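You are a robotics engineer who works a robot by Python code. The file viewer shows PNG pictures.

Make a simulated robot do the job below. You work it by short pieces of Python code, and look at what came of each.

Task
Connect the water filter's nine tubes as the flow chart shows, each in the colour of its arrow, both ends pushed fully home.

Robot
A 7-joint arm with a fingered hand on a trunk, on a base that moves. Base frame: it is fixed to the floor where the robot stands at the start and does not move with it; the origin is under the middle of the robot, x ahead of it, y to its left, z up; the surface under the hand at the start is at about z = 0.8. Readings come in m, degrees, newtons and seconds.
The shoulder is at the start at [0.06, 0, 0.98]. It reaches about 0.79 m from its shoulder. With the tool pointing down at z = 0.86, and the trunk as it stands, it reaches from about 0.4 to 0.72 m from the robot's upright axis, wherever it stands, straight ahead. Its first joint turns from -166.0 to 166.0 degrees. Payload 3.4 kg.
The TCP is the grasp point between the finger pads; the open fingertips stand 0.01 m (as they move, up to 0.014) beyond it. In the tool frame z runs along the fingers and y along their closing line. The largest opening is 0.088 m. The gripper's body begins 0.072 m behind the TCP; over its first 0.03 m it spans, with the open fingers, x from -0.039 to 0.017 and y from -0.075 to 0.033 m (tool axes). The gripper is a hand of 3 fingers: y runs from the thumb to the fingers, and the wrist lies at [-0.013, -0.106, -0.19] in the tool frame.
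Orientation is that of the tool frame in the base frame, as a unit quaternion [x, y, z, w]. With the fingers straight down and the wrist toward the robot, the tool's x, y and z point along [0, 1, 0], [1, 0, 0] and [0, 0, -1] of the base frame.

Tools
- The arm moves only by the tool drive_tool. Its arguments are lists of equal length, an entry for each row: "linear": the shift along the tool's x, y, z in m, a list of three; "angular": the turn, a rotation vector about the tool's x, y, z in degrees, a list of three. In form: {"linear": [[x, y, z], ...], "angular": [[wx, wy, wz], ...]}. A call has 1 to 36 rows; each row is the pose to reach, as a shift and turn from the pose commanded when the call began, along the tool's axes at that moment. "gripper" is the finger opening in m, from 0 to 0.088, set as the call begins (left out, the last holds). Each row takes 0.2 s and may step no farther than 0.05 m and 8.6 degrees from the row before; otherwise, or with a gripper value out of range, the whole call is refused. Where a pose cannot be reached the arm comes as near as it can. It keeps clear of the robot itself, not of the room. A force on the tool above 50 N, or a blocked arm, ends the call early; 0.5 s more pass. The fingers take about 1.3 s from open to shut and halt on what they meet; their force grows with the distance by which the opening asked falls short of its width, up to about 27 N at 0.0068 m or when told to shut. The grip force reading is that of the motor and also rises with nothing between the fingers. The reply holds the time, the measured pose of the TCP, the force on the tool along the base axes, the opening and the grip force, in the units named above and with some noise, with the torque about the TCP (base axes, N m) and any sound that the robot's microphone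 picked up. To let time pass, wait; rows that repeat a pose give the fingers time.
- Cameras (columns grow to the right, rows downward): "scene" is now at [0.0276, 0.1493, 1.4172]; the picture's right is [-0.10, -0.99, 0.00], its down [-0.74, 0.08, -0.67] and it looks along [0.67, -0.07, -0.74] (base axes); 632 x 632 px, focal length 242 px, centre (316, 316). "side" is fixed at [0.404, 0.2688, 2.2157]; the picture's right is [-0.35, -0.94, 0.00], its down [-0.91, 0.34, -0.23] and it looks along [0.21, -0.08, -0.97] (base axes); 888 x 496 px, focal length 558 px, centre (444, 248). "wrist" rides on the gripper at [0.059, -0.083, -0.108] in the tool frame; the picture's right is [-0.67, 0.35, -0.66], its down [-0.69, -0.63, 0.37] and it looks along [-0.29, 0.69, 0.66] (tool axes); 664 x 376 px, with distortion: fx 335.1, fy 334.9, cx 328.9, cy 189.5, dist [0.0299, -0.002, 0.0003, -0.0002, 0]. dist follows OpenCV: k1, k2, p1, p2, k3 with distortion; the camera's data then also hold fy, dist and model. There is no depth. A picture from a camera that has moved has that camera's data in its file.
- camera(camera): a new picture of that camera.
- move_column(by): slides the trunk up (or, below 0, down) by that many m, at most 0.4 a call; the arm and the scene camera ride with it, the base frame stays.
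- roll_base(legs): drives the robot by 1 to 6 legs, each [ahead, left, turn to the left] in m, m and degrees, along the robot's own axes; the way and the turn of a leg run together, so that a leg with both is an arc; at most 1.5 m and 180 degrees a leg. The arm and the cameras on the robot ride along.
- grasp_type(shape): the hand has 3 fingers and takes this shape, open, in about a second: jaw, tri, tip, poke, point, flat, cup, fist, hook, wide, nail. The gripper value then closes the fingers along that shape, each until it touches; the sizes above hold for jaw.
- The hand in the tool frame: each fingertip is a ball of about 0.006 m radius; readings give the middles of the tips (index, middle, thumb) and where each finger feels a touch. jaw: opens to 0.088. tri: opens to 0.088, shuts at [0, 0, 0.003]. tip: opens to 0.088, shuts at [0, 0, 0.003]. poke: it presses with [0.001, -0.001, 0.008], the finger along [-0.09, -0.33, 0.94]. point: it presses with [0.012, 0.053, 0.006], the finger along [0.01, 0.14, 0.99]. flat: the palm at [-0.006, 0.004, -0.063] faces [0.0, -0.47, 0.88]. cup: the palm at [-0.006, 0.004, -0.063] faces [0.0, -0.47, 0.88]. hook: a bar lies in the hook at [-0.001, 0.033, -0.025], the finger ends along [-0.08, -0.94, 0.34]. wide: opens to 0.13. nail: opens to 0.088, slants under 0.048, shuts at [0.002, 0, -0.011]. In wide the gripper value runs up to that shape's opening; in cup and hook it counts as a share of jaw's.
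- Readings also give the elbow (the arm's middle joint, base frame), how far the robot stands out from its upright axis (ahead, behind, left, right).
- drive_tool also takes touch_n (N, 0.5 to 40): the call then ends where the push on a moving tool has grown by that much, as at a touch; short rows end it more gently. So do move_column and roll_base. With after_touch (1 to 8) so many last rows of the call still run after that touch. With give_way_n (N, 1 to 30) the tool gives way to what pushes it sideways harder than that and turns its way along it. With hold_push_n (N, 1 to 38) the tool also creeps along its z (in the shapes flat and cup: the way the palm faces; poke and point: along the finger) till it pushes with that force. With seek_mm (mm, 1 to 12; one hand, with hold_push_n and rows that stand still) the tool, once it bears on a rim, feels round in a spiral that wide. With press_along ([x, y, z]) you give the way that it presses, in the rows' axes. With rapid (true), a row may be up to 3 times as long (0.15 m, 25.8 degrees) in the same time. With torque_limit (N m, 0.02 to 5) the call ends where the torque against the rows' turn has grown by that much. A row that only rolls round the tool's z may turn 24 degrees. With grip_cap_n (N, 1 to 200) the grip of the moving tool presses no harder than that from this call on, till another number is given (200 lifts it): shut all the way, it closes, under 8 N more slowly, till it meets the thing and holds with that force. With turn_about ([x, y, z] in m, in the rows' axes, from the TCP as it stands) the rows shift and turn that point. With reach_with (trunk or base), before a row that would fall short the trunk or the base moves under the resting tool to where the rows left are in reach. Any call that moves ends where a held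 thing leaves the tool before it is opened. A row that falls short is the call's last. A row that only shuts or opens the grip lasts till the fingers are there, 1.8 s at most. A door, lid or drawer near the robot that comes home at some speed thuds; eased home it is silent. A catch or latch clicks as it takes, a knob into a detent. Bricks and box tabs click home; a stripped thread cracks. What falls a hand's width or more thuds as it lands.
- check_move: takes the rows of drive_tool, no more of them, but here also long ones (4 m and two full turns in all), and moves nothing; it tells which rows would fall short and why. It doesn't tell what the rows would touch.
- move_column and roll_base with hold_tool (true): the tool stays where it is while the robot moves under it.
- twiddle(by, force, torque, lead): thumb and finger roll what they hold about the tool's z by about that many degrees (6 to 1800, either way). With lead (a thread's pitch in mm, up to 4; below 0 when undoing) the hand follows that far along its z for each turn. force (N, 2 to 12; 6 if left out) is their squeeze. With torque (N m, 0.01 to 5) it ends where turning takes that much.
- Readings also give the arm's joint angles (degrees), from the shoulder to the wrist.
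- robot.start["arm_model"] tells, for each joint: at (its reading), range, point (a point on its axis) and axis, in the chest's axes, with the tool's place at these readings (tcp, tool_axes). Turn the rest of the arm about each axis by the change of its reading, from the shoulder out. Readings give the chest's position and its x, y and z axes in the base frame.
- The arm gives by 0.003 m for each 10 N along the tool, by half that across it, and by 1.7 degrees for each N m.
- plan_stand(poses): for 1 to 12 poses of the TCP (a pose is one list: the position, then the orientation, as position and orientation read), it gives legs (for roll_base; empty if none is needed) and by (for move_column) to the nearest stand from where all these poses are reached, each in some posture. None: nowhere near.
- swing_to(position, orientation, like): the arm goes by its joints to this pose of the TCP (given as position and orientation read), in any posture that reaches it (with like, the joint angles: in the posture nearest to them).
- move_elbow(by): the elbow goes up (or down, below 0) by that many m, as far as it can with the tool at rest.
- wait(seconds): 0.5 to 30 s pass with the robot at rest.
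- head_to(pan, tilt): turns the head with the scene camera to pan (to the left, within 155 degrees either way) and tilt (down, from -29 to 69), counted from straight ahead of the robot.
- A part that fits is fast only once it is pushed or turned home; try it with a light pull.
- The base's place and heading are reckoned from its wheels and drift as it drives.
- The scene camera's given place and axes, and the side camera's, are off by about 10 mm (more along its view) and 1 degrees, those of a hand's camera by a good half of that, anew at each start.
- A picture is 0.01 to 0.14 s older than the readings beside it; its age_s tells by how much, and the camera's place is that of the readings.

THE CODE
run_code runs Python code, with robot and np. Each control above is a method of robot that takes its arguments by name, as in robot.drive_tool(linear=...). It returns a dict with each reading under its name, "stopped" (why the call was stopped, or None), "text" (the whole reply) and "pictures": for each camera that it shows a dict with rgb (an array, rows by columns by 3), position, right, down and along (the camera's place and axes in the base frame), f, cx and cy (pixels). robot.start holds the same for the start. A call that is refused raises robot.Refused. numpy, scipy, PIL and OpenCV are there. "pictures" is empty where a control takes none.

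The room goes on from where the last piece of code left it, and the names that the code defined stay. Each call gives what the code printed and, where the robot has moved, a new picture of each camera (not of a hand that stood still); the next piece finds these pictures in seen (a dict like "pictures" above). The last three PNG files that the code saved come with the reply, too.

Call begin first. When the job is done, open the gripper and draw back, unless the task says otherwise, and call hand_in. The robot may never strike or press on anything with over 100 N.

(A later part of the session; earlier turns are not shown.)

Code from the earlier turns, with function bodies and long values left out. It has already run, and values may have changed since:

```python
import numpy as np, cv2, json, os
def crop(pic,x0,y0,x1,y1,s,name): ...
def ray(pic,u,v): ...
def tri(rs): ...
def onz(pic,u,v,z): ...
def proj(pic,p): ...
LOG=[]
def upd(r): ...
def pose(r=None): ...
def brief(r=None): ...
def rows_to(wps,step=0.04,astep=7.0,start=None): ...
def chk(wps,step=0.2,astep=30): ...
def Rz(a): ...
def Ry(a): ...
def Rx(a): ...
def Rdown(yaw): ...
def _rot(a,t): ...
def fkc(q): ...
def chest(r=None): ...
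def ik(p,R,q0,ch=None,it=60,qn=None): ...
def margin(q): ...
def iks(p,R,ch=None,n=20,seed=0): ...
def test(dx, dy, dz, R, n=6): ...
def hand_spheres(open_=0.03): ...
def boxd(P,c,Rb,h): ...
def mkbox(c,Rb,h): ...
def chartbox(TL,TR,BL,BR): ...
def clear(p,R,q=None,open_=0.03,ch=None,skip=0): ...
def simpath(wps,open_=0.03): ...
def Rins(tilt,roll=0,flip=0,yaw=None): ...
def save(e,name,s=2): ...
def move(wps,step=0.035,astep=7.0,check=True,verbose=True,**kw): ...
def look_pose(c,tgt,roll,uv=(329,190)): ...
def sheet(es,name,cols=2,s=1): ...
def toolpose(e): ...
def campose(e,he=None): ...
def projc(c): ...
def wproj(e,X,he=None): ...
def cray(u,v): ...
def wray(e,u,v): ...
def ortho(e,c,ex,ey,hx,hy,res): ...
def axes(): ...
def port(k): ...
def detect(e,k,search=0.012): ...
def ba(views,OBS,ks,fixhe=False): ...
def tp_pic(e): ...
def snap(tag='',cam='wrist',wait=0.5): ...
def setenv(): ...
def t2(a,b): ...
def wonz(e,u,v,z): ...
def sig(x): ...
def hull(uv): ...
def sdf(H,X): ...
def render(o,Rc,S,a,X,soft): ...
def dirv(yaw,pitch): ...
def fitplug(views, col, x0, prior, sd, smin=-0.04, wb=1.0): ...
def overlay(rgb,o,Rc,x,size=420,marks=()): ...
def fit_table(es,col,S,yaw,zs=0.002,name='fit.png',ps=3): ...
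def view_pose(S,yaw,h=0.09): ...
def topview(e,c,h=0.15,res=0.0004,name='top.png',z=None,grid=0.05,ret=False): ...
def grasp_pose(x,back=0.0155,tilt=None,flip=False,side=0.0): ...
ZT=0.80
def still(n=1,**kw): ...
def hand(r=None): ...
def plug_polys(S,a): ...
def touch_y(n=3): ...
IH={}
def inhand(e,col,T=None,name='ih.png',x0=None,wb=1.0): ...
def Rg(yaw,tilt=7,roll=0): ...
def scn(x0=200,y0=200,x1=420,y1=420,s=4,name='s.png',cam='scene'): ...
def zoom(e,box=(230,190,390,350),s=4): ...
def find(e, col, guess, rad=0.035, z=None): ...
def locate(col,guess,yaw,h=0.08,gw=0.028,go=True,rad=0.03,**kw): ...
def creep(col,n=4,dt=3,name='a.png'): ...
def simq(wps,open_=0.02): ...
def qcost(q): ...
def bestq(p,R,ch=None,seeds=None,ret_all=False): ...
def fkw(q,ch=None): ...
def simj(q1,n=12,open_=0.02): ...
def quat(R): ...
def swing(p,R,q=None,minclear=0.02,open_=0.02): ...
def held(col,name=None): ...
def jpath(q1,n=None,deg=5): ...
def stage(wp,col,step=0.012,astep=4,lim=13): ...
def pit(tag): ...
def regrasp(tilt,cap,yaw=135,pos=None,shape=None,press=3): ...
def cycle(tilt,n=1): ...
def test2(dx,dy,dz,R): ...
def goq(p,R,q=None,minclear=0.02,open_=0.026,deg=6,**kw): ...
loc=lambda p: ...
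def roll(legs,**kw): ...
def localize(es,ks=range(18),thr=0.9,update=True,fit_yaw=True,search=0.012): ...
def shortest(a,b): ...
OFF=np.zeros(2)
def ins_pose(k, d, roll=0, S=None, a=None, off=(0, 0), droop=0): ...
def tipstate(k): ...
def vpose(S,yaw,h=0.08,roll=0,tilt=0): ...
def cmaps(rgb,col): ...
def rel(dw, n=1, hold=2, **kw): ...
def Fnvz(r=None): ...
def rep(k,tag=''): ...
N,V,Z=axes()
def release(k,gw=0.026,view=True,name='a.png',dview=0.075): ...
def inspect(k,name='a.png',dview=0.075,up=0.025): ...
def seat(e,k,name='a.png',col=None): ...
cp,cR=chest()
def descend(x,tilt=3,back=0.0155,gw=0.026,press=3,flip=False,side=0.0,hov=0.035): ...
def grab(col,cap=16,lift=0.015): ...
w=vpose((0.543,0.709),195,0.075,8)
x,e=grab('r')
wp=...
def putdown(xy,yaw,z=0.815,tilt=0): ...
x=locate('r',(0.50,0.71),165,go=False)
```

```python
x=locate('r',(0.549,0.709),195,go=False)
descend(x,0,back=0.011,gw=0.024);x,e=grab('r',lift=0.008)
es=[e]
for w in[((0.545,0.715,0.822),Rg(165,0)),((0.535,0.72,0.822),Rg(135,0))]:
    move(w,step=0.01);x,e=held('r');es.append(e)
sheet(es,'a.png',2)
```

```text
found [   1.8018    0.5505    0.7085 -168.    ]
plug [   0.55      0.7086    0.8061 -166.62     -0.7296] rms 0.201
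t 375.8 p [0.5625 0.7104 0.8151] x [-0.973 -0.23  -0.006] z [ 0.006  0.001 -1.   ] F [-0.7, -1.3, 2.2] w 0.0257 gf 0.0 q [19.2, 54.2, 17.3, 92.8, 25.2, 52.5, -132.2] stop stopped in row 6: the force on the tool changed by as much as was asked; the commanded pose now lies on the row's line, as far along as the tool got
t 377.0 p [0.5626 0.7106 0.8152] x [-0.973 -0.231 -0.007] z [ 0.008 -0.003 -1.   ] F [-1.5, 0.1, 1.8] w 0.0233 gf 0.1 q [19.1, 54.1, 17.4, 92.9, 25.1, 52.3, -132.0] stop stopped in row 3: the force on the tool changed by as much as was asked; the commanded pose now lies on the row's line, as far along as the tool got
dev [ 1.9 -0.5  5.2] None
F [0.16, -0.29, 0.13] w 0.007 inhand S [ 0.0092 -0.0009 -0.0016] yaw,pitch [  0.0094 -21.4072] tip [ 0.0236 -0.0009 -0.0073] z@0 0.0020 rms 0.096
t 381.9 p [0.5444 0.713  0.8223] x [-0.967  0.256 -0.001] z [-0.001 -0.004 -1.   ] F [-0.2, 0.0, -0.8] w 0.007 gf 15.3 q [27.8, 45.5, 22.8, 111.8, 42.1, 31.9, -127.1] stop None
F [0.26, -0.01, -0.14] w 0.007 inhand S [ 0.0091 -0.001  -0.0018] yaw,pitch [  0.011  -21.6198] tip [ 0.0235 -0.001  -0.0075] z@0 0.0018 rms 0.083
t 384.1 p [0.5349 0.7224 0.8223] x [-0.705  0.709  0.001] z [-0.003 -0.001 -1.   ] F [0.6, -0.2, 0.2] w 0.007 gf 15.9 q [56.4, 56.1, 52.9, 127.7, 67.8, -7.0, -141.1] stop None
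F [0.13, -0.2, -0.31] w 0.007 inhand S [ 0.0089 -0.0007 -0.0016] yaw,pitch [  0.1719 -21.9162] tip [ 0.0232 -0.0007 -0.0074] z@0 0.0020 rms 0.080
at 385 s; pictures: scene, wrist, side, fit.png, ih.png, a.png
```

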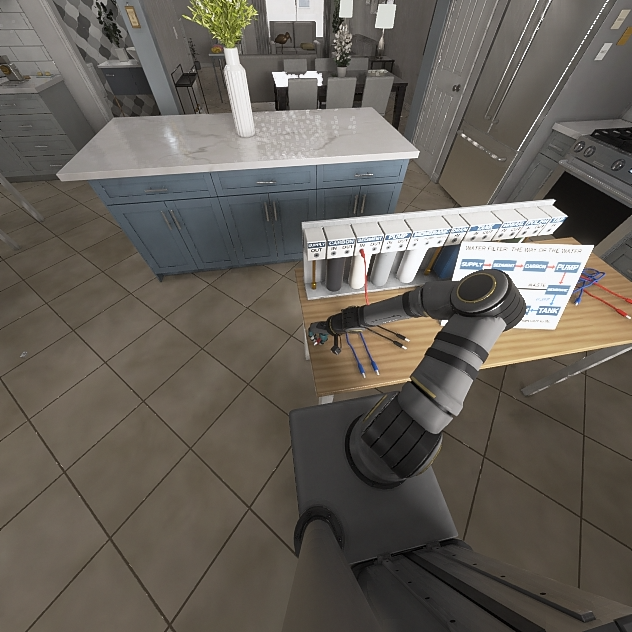

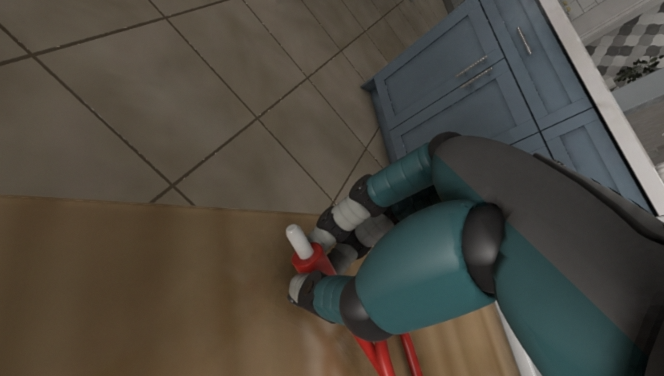

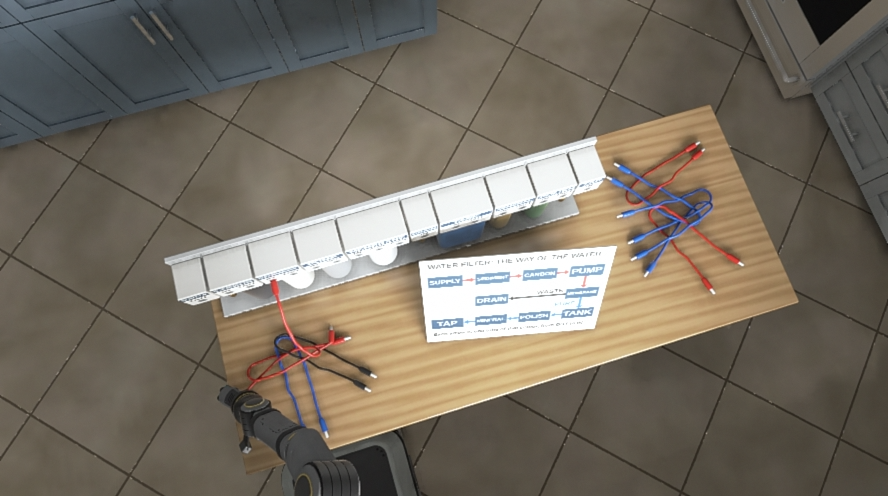

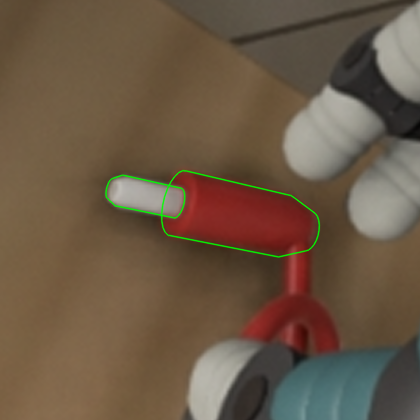

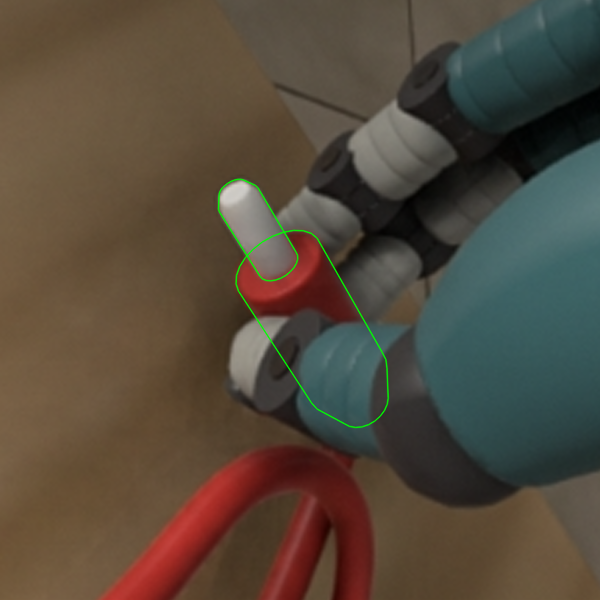

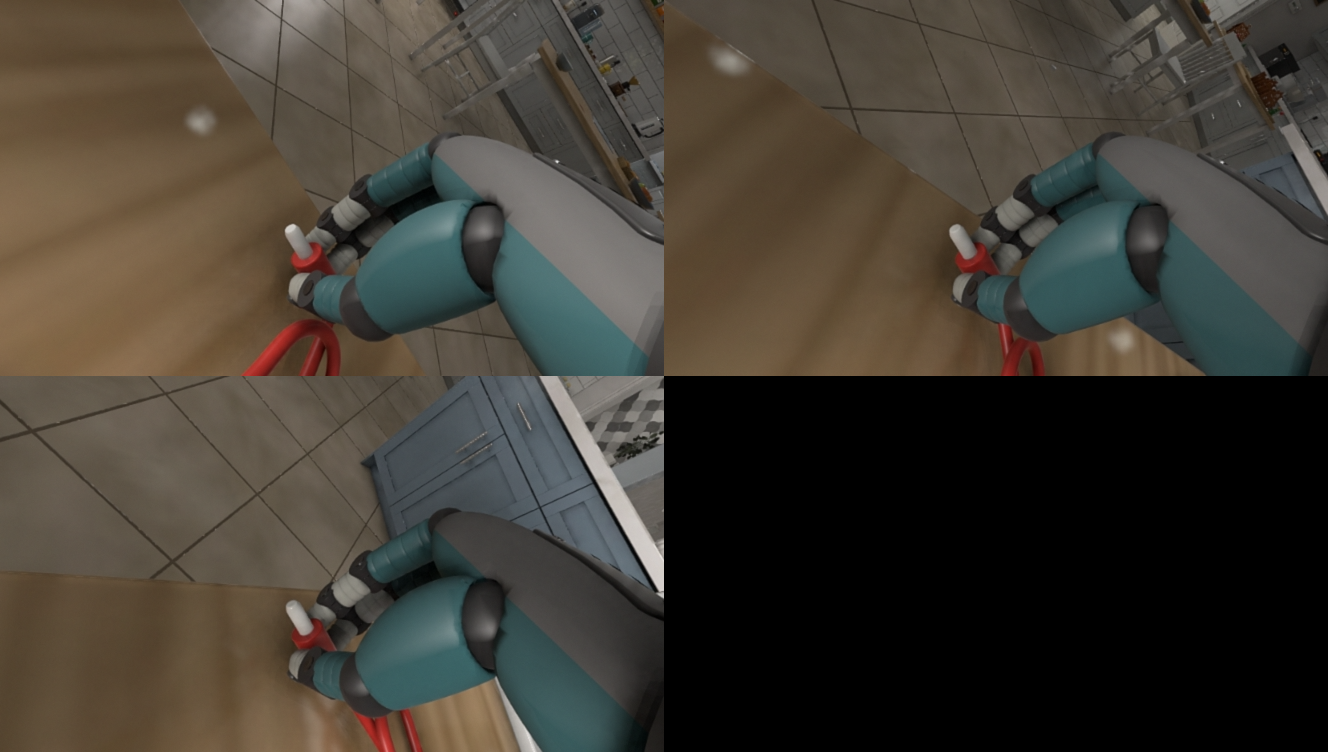

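```python
r=move(((0.535,0.72,0.812),None),step=0.002,touch_n=3);es=[snap()];hand()
still(3,gripper=0.028);es.append(snap());hand()
move((pose()[0]+[0,0,0.03],None));es.append(snap())
move(vpose((0.525,0.73),135,0.075,8));es.append(snap())
sheet(es,'a.png',2);topview(LOG[-1],(0.55,0.70),0.08,0.0004)
```

```text
t 387.0 p [0.5362 0.72   0.8147] x [-0.707  0.707 -0.001] z [-0.001 -0.002 -1.   ] F [1.0, -0.7, 1.2] w 0.007 gf 16.3 q [57.0, 58.9, 52.7, 126.8, 65.2, -8.2, -140.9] stop stopped in row 6: the force on the tool changed by as much as was asked; the commanded pose now lies on the row's line, as far along as the tool got
w 0.007 gf 15.7 tips [[0.0049, 0.0095, 0.0035], [-0.0085, 0.0091, 0.0041], [0.0005, -0.0113, 0.0018]] touch [[0.0049, 0.0052, 0.0017], [-0.0093, 0.0065, 0.0038], [0.0, -0.0072, 0.0025]] stop None snd []
w 0.0265 gf 0.1 tips [[0.0051, 0.0199, 0.0044], [-0.0098, 0.0195, 0.0037], [-0.0005, -0.0217, 0.0027]] touch None stop None snd []
t 390.5 p [0.5384 0.718  0.8417] x [-0.705  0.709  0.003] z [-0.001  0.003 -1.   ] F [-0.3, 0.3, 0.1] w 0.0265 gf 0.1 q [50.4, 44.7, 47.0, 128.4, 73.2, 2.5, -138.5] stop None
t 392.0 p [0.5432 0.6836 0.8882] x [-0.709  0.705  0.003] z [-0.097 -0.094 -0.991] F [0.2, 0.3, 0.9] w 0.0264 gf 0.0 q [21.2, 24.3, 15.7, 124.1, 50.1, 23.2, -101.1] stop None
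at 393 s; pictures: scene, wrist, side, a.png, top.png
```

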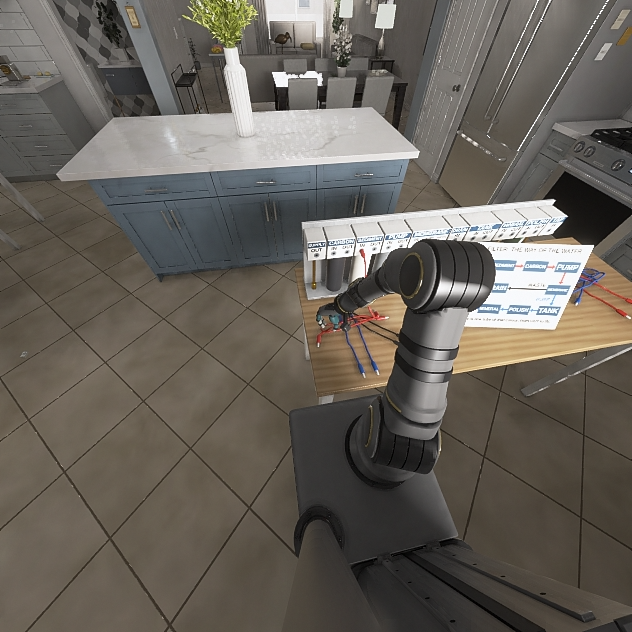

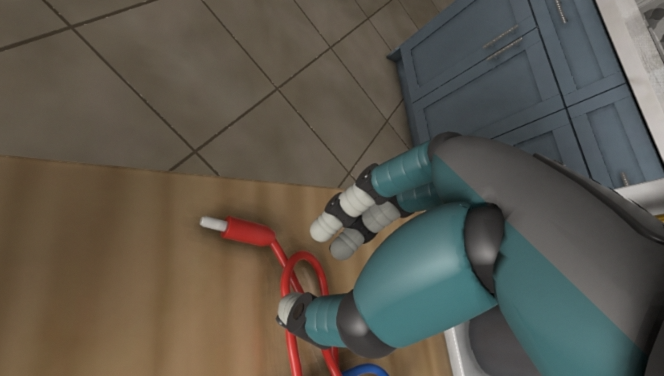

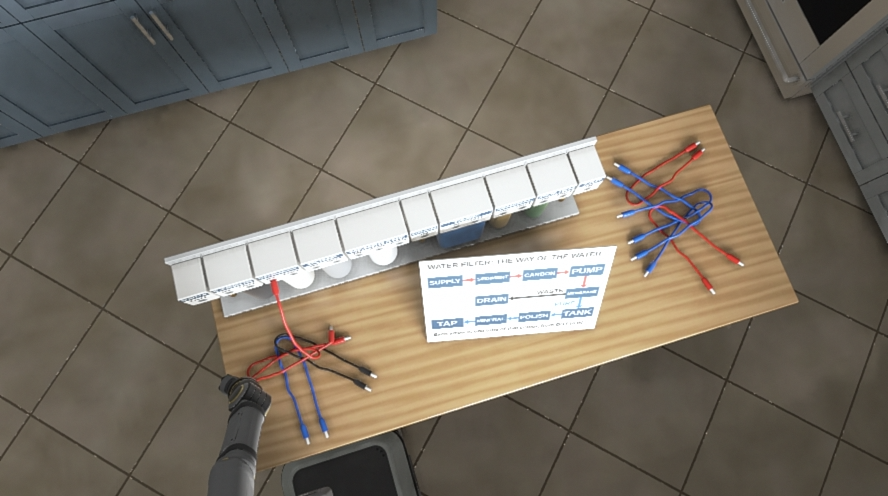

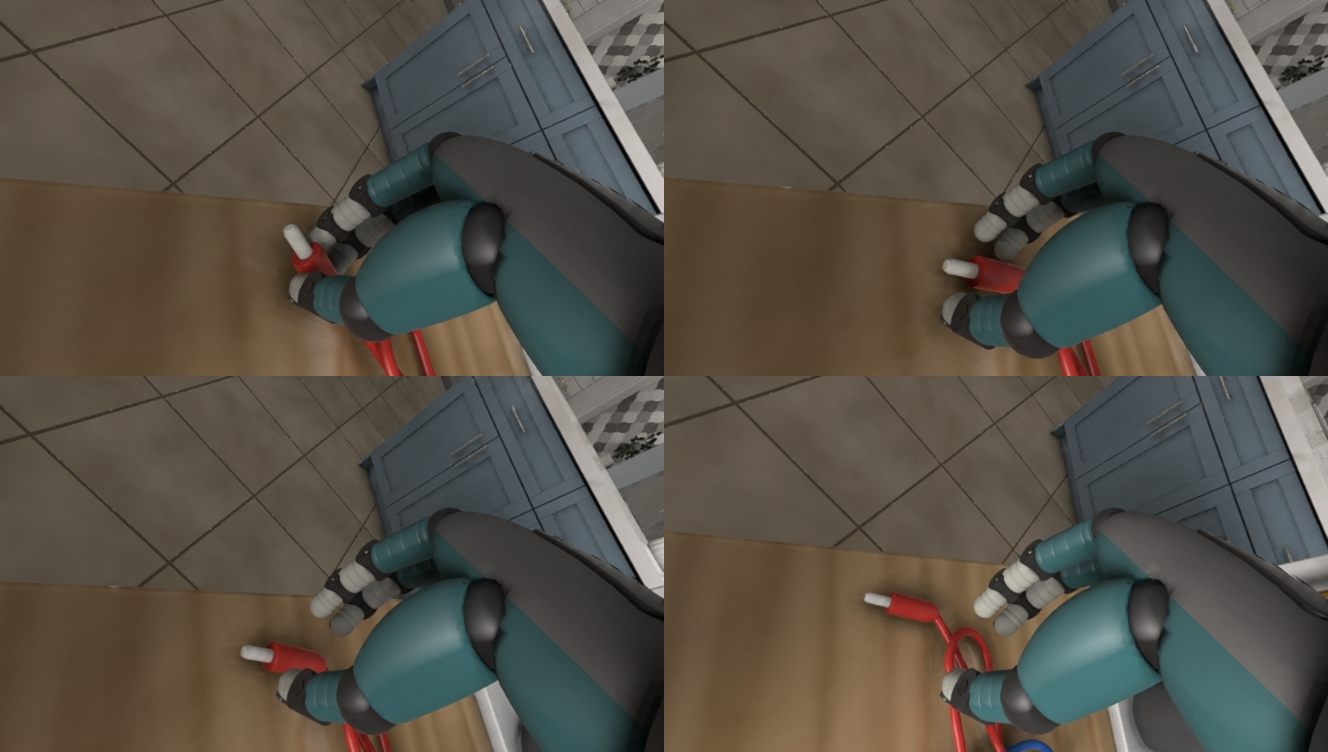

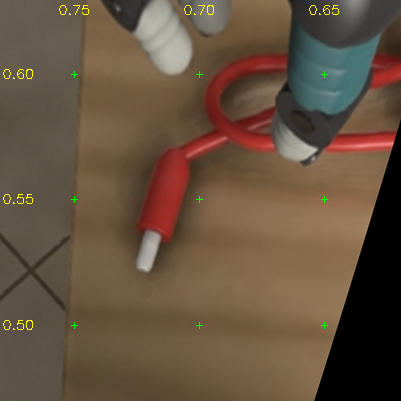

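```python
x=locate('r',(0.536,0.718),165,go=False)
descend(x,3,gw=0.024);e0=snap();x,e=grab('r');sheet([e0,e],'a.png')
```

```text
found [  1.8564   0.536    0.7185 162.    ]
plug [  0.5362   0.7185   0.8062 162.2922   0.2445] rms 0.156
t 397.1 p [0.5527 0.7135 0.8102] x [-0.954  0.296  0.051] z [-0.048  0.019 -0.999] F [0.0, 0.3, 3.1] w 0.0249 gf 0.1 q [25.7, 48.7, 20.4, 107.9, 42.6, 33.8, -124.0] stop stopped in row 7: the force on the tool changed by as much as was asked; the commanded pose now lies on the row's line, as far along as the tool got
dev [ 1.6 -0.2  0.2] [None, [-0.013, 0.016, 0.0101], None]
F [-0.15, 0.08, -0.28] w 0.007 inhand S [ 0.0147 -0.002   0.0065] yaw,pitch [-0.9098  9.5183] tip [ 0.03   -0.0022  0.0091] z@0 0.0040 rms 0.113
at 401 s; pictures: scene, wrist, side, fit.png, ih.png, a.png
```

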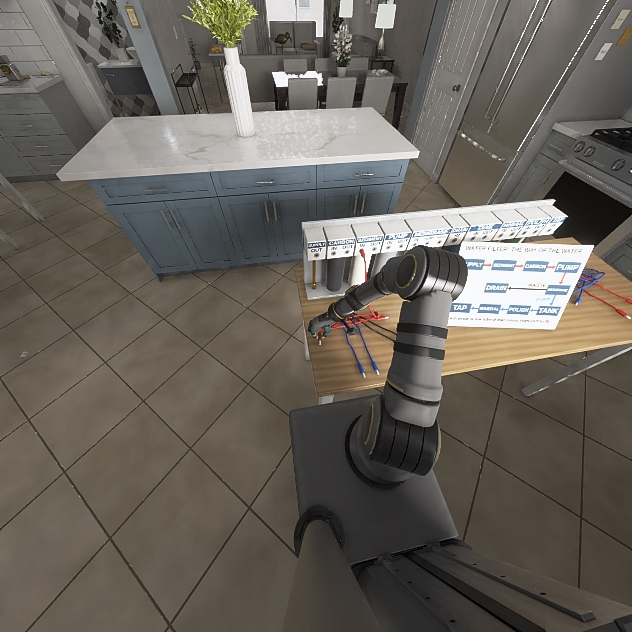

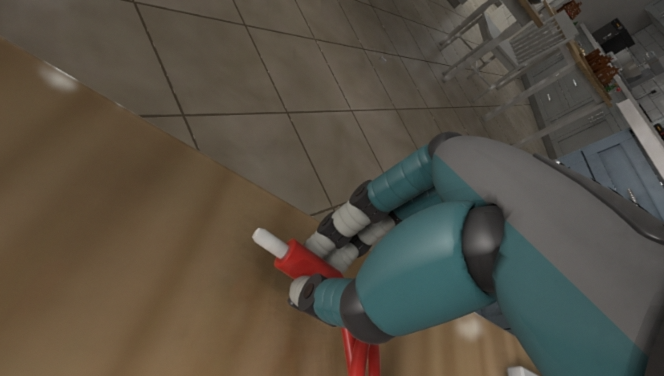

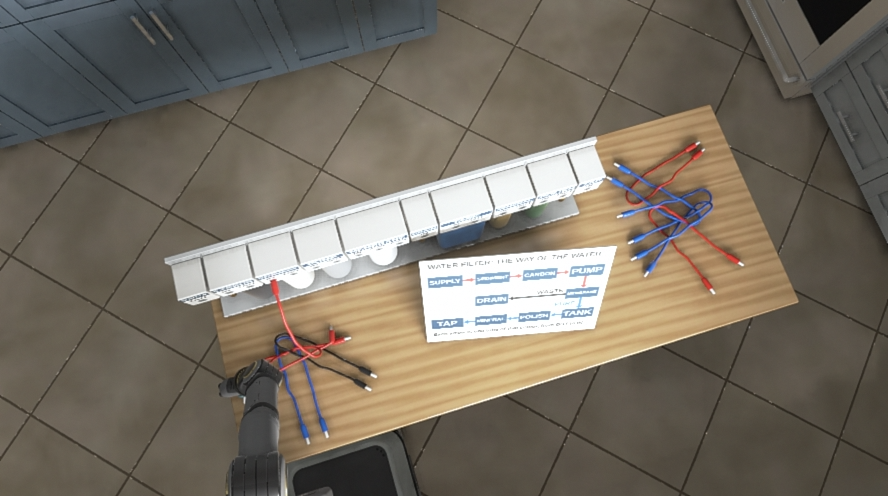

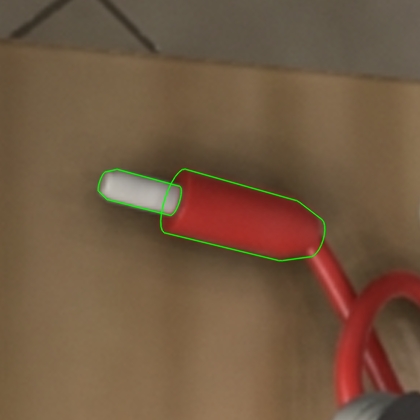

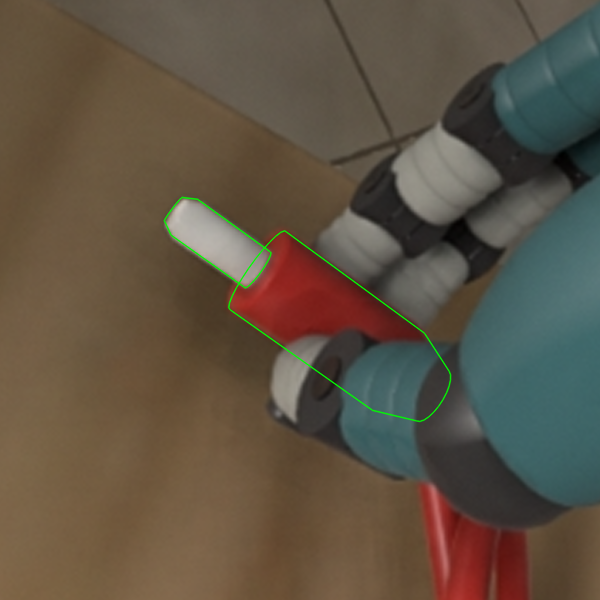

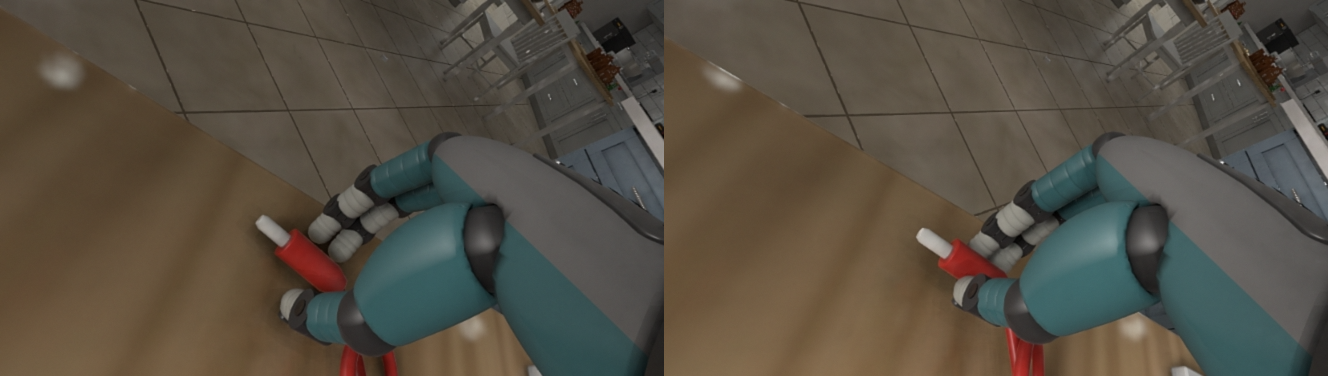

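```python
wp=[((0.57,0.69,0.89),Rg(125,10,10)),((0.59,0.68,0.95),Rg(80,15,15)),((0.605,0.68,1.0),Rg(35,15,10))]
simq(wp)
stage(wp,'r',step=0.02,astep=6,lim=15);scn(280,220,420,380,6);
```

```text
[0.57 0.69 0.89] [ 14.  30.   8. 114.  45.  30. -79.] e 0.0000 {'table': 0.0264, 'unit': 0.1113, 'chart': 0.3081}
   [0.59 0.68 0.95] [ -6.  18. -11. 117.  34.  25. -19.] e 0.0000 {'table': 0.0866, 'unit': 0.0979, 'chart': 0.3345}
   [0.605 0.68  1.   ] [-57.  15. -52. 118. -12.  28.  75.] e 0.0000 {'table': 0.144, 'unit': 0.0972, 'chart': 0.3752}
t 402.8 p [0.5718 0.6915 0.8917] x [-0.534  0.829  0.168] z [-0.234  0.047 -0.971] F [-0.4, 0.7, -0.1] w 0.0072 gf 16.2 q [14.1, 29.4, 8.8, 113.8, 44.6, 30.0, -78.2] stop None
F [-0.05, -0.06, -0.2] w 0.0071 inhand S [ 0.0144 -0.001   0.0074] yaw,pitch [-0.6665  8.1965] tip [ 0.0298 -0.0011  0.0096] z@0 0.0053 rms 0.108
t 405.9 p [0.59   0.6792 0.9479] x [0.233 0.941 0.244] z [-0.202  0.293 -0.935] F [-0.4, 0.4, 0.0] w 0.0071 gf 16.3 q [-5.6, 18.1, -10.3, 117.0, 33.3, 25.2, -17.8] stop None
F [-0.25, -0.11, -0.39] w 0.0071 inhand S [ 0.0145 -0.0012  0.0068] yaw,pitch [-0.6351  8.7979] tip [ 0.0298 -0.0013  0.0092] z@0 0.0046 rms 0.216
t 408.9 p [0.6056 0.6808 1.0017] x [0.819 0.51  0.261] z [ 0.121  0.29  -0.949] F [-0.1, -0.1, 0.2] w 0.0071 gf 15.7 q [-54.3, 14.0, -49.6, 118.2, -13.2, 28.1, 76.7] stop None
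F [0.29, -0.44, -0.25] w 0.0071 inhand S [ 0.0144 -0.0015  0.0064] yaw,pitch [0.1193 6.9654] tip [ 0.0298 -0.0015  0.0083] z@0 0.0047 rms 0.177
at 412 s; pictures: scene, wrist, side, a.png, s.png
```

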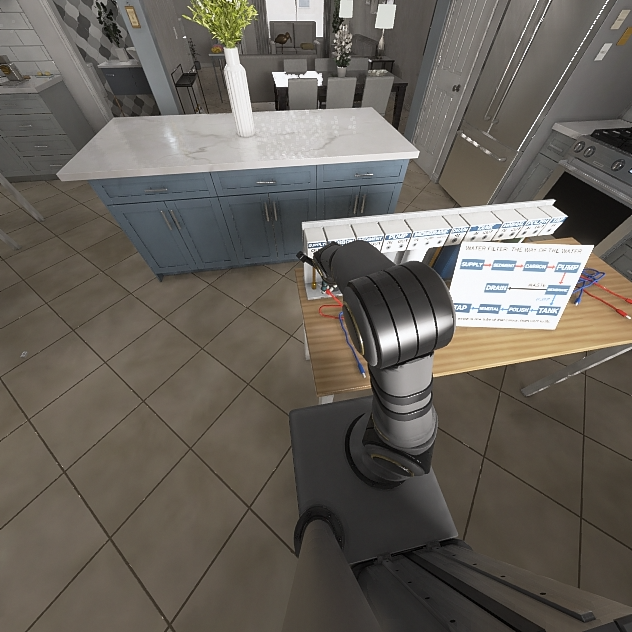

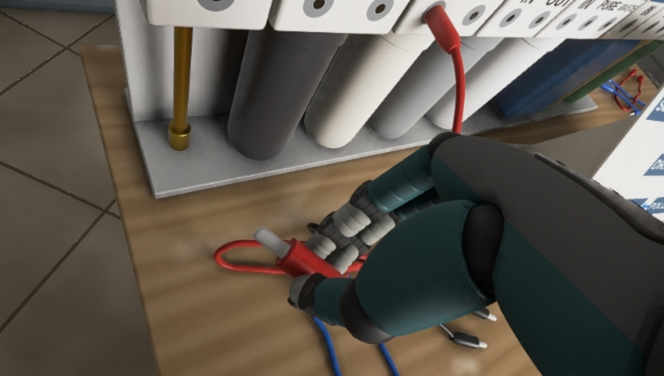

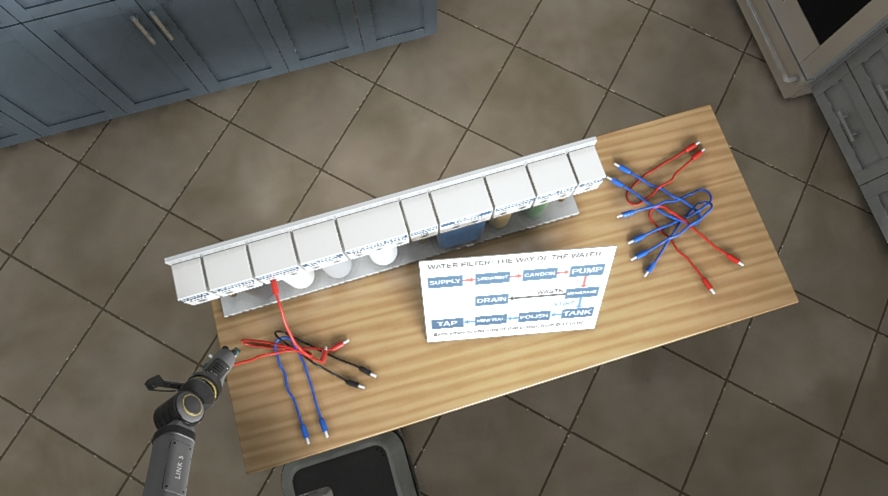

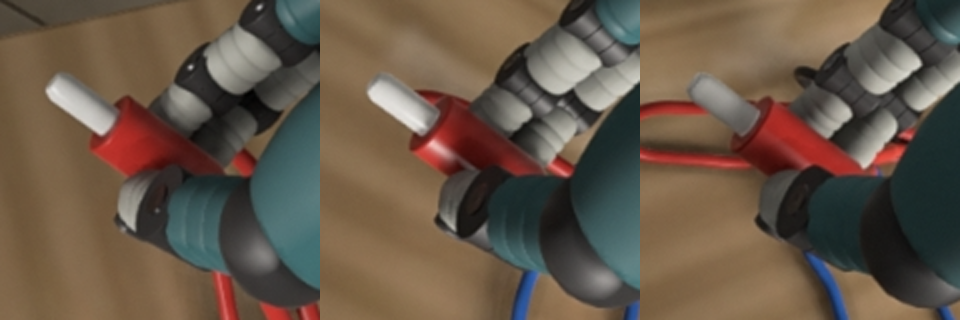

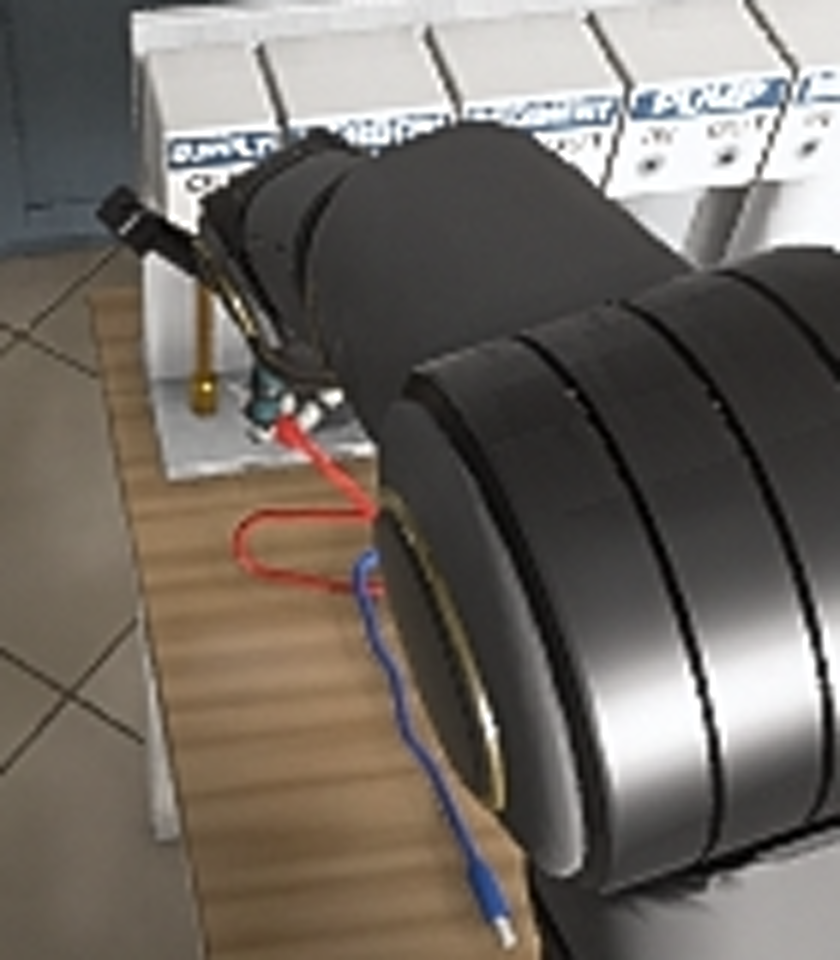

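```python
def held(col,name=None,n=2):
    Ts=[]
    for i in range(n-1):
        t=upd(robot.wait(seconds=0.5)).get('touch')
        if t and all(a is not None for a in t): Ts.append(t)
    e=snap('held');t=e['r'].get('touch')
    if not t or t[2] is None: print('NOT HELD',t,e['r']['width']);return None,e
    if any(a is None for a in t): print('finger off',t)
    else: Ts.append(t)
    T=np.mean(Ts,0) if Ts else None
    x=inhand(e,col,T,name=name,x0=IH.get('x'));return x,e
def lineup(k,col,rl,d1=0.085,loc_=True):
    if d1:
        move(ins_pose(k,d1,rl),step=0.02,astep=5,verbose=False);x,e=held(col)
        if loc_: localize([e])
    move(ins_pose(k,0.03,rl),step=0.02,astep=5,verbose=False);x,e=held(col,'ih.png',3)
    c=clear(*ins_pose(k,-0.0155,rl),open_=0.008);print('clear at home',c,chk([ins_pose(k,-0.021,rl)]).split('\n')[0][:150])
    return x
def feel(k,rl,off=(0,0)):
    move(ins_pose(k,0.008,rl,off=off),step=0.01,verbose=False)
    move(ins_pose(k,0.003,rl,off=off),step=0.005,verbose=False,check=False);rep(k,'start')
    N,V,Z=axes();t=tipstate(k)[0];cor=-(t[1]/1000-off[0]-OFF[0])*0.4*V-(t[2]/1000-off[1]-OFF[1])*0.4*Z
    R=pose()[1];lin=[(R.T@(cor+N*0.001*i)).tolist() for i in range(1,13)]
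    upd(robot.drive_tool(linear=lin,angular=[[0,0,0]]*12,touch_n=3));upd(robot.wait(seconds=0.5));rep(k,'felt')
    return tipstate(k)[0][0]
def home(k,fmax=19):
    N,V,Z=axes();snapped=False
    for i in range(12):
        F=Fnvz();cor=V*np.clip(F[1]*0.0003,-0.0005,0.0005)+Z*np.clip(F[2]*0.0003,-0.0005,0.0005)
        r=rel(N*0.002+cor,2,3);rep(k)
        if r.get('heard'): snapped=True;break
        if abs(Fnvz()[0])>fmax or r['stopped']: break
    if snapped:
        rel(N*0.001,1,3);rep(k,'more');d0=tipstate(k)[0][0]
        rel(-N*0.003,2,3)
        for i in range(6):
            if Fnvz()[0]>3: break
            rel(-N*0.0012,1,3)
        rep(k,'pull');ok=Fnvz()[0]>3
        rel(N*0.0012,1,1);return ok
    return False
RL=12
lineup(0,'r',RL)
d=feel(0,RL)
if d>3.5:
    ok=home(0);print('HOME',ok)
    if ok: e=release(0)
```

```text
inhand S [ 0.0145 -0.0013  0.0062] yaw,pitch [-0.4202  8.4546] tip [ 0.0299 -0.0014  0.0085] z@0 0.0040 rms 0.129
ports seen [0]
shift mm/deg [-1.25  0.46 -0.01  0.  ] sd [0.37 0.31 0.7  0.5 ] rms px 0.00
inhand S [ 0.0146 -0.0015  0.006 ] yaw,pitch [-0.5723  8.172 ] tip [ 0.0299 -0.0016  0.0082] z@0 0.0039 rms 0.160
clear at home {'table': 0.2168, 'unit': 0.0027, 'chart': 0.4013} every row is in reach
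start tip [-4.9 -0.3  0.7] F [-1.1  0.  -1.3] gf 16.4 heard None tx [3.3, -8.7, 0.1] 
felt tip [ 2.4 -0.2  0.4] F [-1.  -0.4 -0.3] gf 16.3 heard None tx [3.6, -9.0, -1.2]
at 424 s; pictures: scene, wrist, side, ih.png
```

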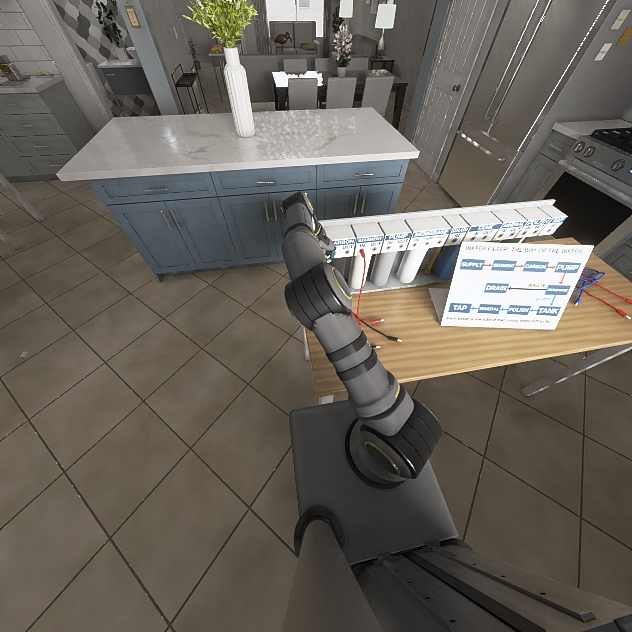

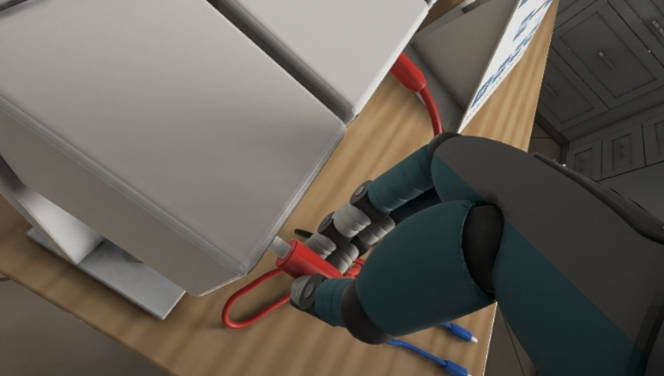

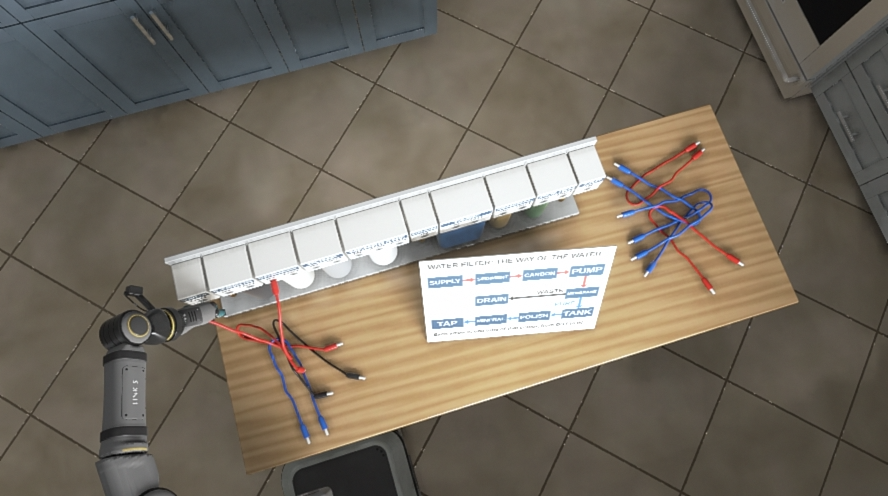

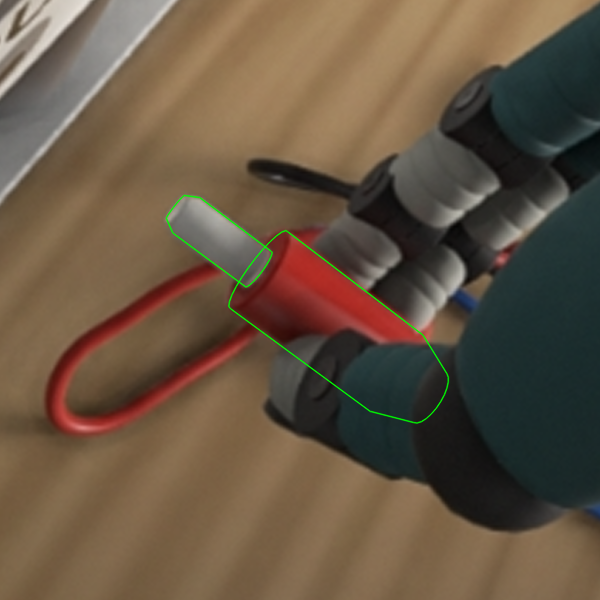

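```python
for i in range(3):
    rel(N*0.0012,1,3);rep(0)
    if abs(Fnvz()[0])>5: break
```

```text
tip [ 1.9 -2.7  1.5] F [-2.1 -0.2 -0.8] gf 16.4 heard None tx [4.9, -9.0, -3.0] 
 tip [ 4.5 -1.4  1.9] F [-0.3 -0.3 -0.4] gf 15.8 heard None tx [2.2, -8.5, -3.5] 
 tip [ 5.  -0.3  1. ] F [-0.5 -0.2 -0.9] gf 16.7 heard None tx [2.7, -8.8, -4.4]
at 427 s; pictures: scene, wrist, side
```

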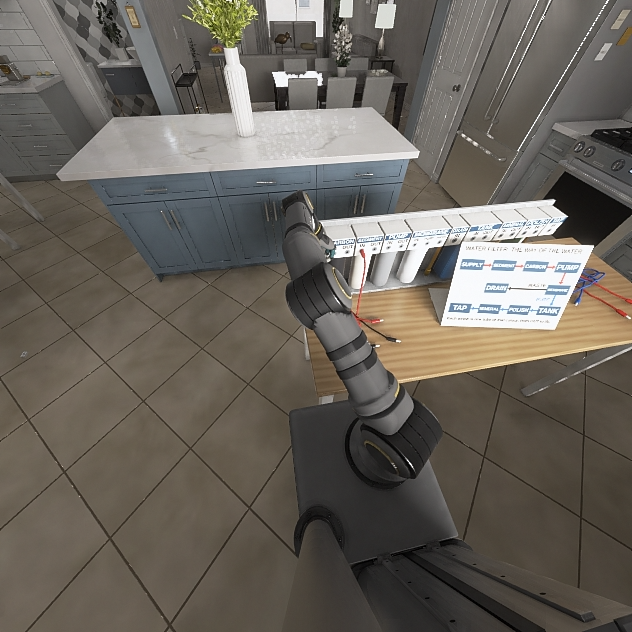

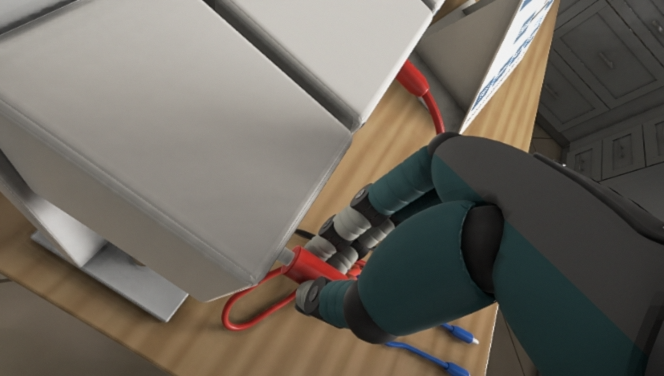

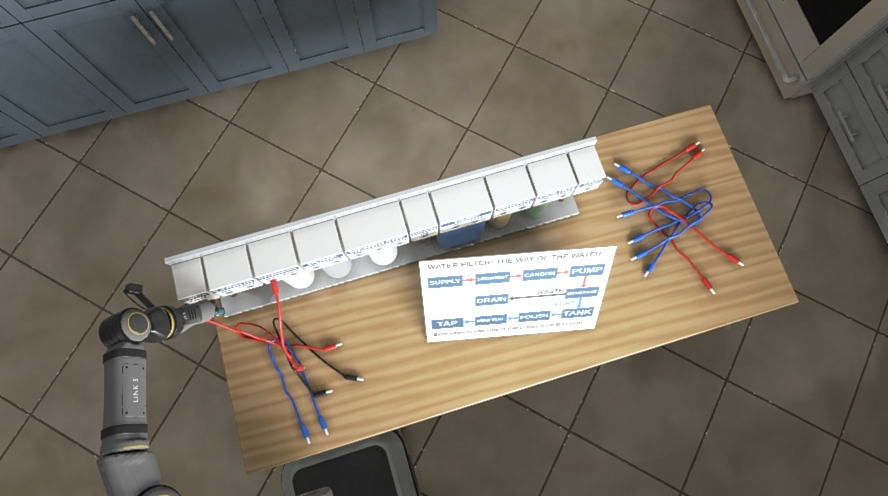

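```python
e1_=snap();hand()
rel(-N*0.035,7,1)
x,e=held('r','ih.png',3);hand();print(tipstate(0))
sheet([zoom(e1_,(240,200,380,340),4),zoom(e,(240,200,380,340),4)],'a.png')
```

```text
w 0.0042 gf 15.9 tips [[0.002, 0.008, 0.004], [-0.0095, 0.0085, 0.0029], [-0.0043, -0.0116, 0.0023]] touch [[0.002, 0.0045, 0.0037], [-0.0096, 0.0053, 0.0038], [-0.004, -0.0077, 0.0022]] stop None snd []
inhand S [ 0.0036 -0.0017  0.0167] yaw,pitch [-1.0632 33.5466] tip [ 0.0165 -0.0019  0.0252] z@0 0.0143 rms 0.262
w 0.0032 gf 16.1 tips [[0.0054, 0.0038, 0.0043], [-0.0101, 0.0101, 0.0037], [-0.0078, -0.0105, 0.0024]] touch [[0.0051, 0.0029, 0.0032], [-0.0101, 0.0093, 0.0041], [-0.006, -0.0084, 0.0017]] stop None snd []
(array([-40.716 ,   4.1955, -18.098 ]), array([  5.6309, -23.8459]))
at 432 s; pictures: scene, wrist, side, ih.png, a.png
```

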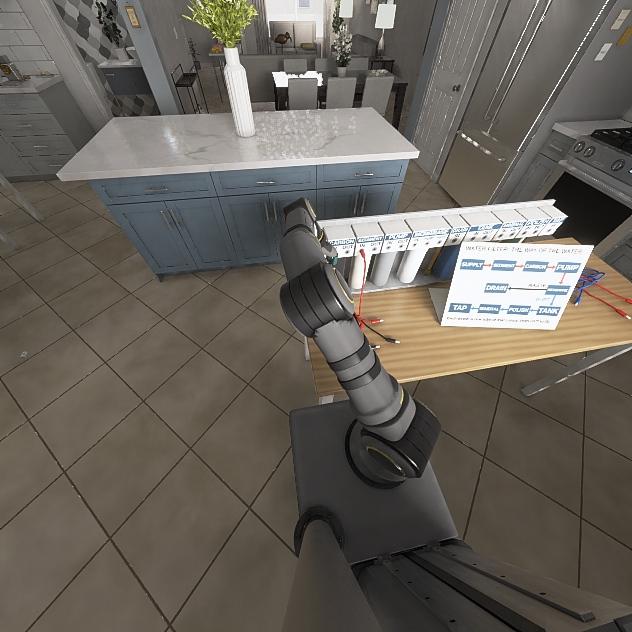

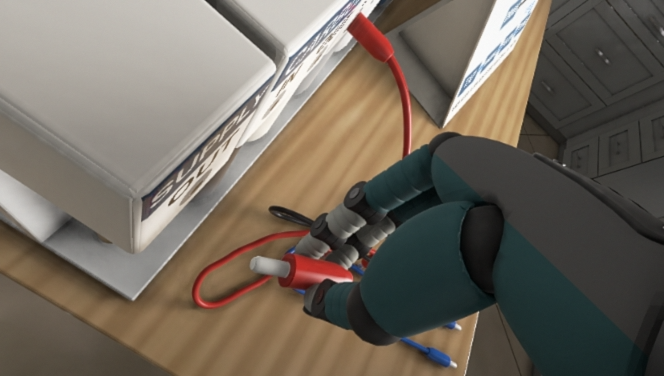

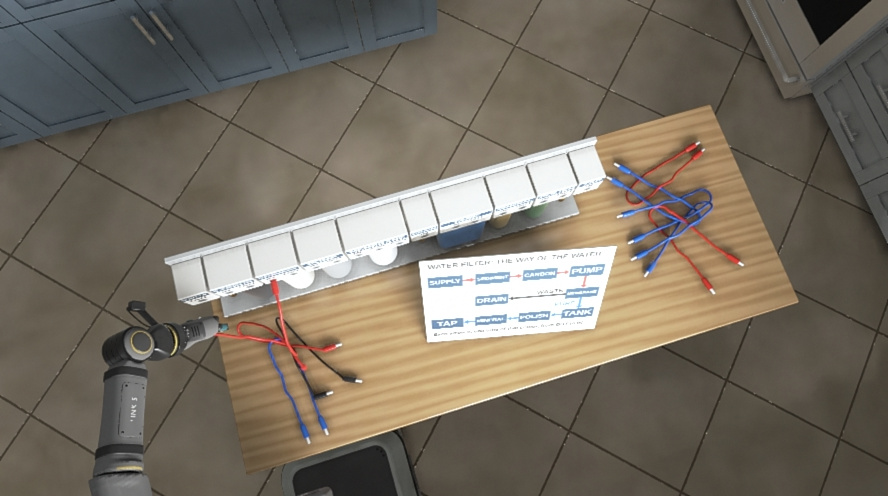

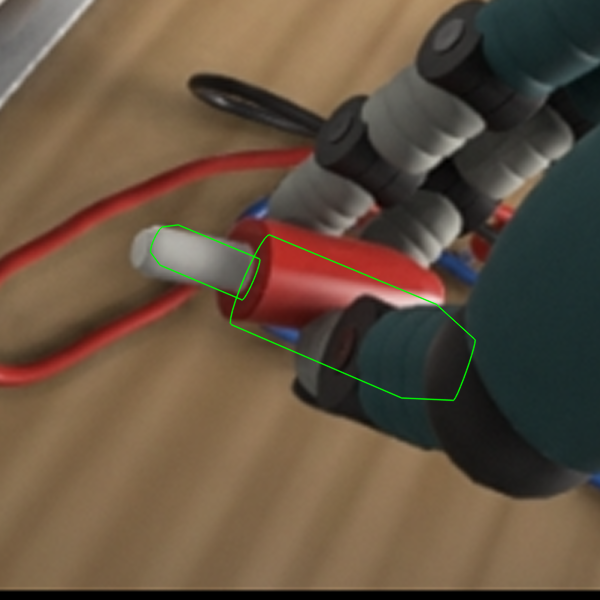

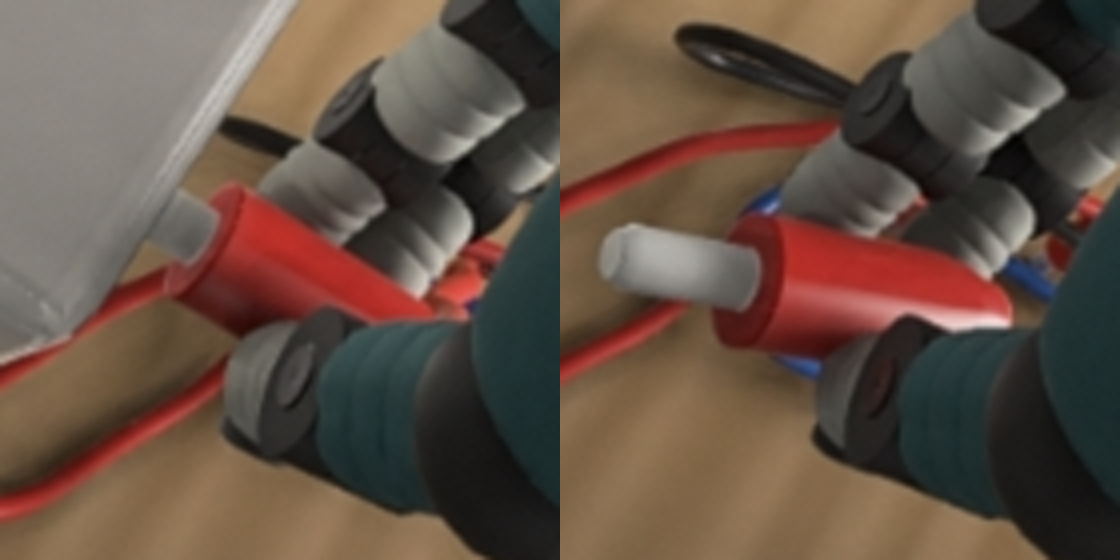

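```python
wp=[((0.60,0.675,0.97),Rg(30,12,10)),((0.555,0.68,0.88),Rg(70,5,8)),((0.535,0.69,0.825),Rg(100,0,0))]
simq(wp)
r=move(wp,step=0.025,astep=7);hand()
r=move(((0.535,0.69,0.812),None),step=0.003,touch_n=3)
still(3,gripper=0.028);move((pose()[0]+[0,0,0.04],None),verbose=False)
move(vpose((0.54,0.69),120,0.12,10));e=snap();topview(e,(0.56,0.64),0.15,0.0004)
```

```text
[0.6   0.675 0.97 ] [-55.  22. -51. 118.  -9.  28.  79.] e 0.0000 {'table': 0.1605, 'unit': 0.057, 'chart': 0.3761}
   [0.555 0.68  0.88 ] [-25.  23. -21. 131. -16.  -1.  42.] e 0.0000 {'table': 0.072, 'unit': 0.1104, 'chart': 0.3759}
   [0.535 0.69  0.825] [-22.  34. -21. 136. -30. -30.  26.] e 0.0000 {'table': 0.02, 'unit': 0.1388, 'chart': 0.3768}
t 435.8 p [0.535  0.6907 0.8247] x [-0.173  0.985  0.   ] z [ 0.  0. -1.] F [0.0, 0.4, 0.0] w 0.0032 gf 15.9 q [-21.1, 33.9, -20.2, 136.3, -29.5, -29.7, 25.9] stop None
w 0.0032 gf 15.9 tips [[0.0054, 0.0038, 0.0043], [-0.0101, 0.0101, 0.0037], [-0.0078, -0.0105, 0.0024]] touch [[0.0051, 0.0026, 0.0032], [-0.0091, 0.0091, 0.0033], [-0.0064, -0.0085, 0.0021]] stop None snd []
t 437.9 p [0.5361 0.688  0.8129] x [-0.173  0.985  0.   ] z [ 0.  0. -1.] F [-0.1, 0.6, -0.4] w 0.0032 gf 16.0 q [-20.8, 37.0, -20.0, 135.2, -28.5, -31.6, 25.3] stop None
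t 441.9 p [0.5412 0.6371 0.9304] x [-0.497  0.868 -0.002] z [-0.15  -0.088 -0.985] F [0.7, -0.2, 0.7] w 0.0276 gf 0.0 q [-6.5, 15.6, -19.2, 124.9, -128.0, -30.4, 92.5] stop None
at 442 s; pictures: scene, wrist, side, top.png
```

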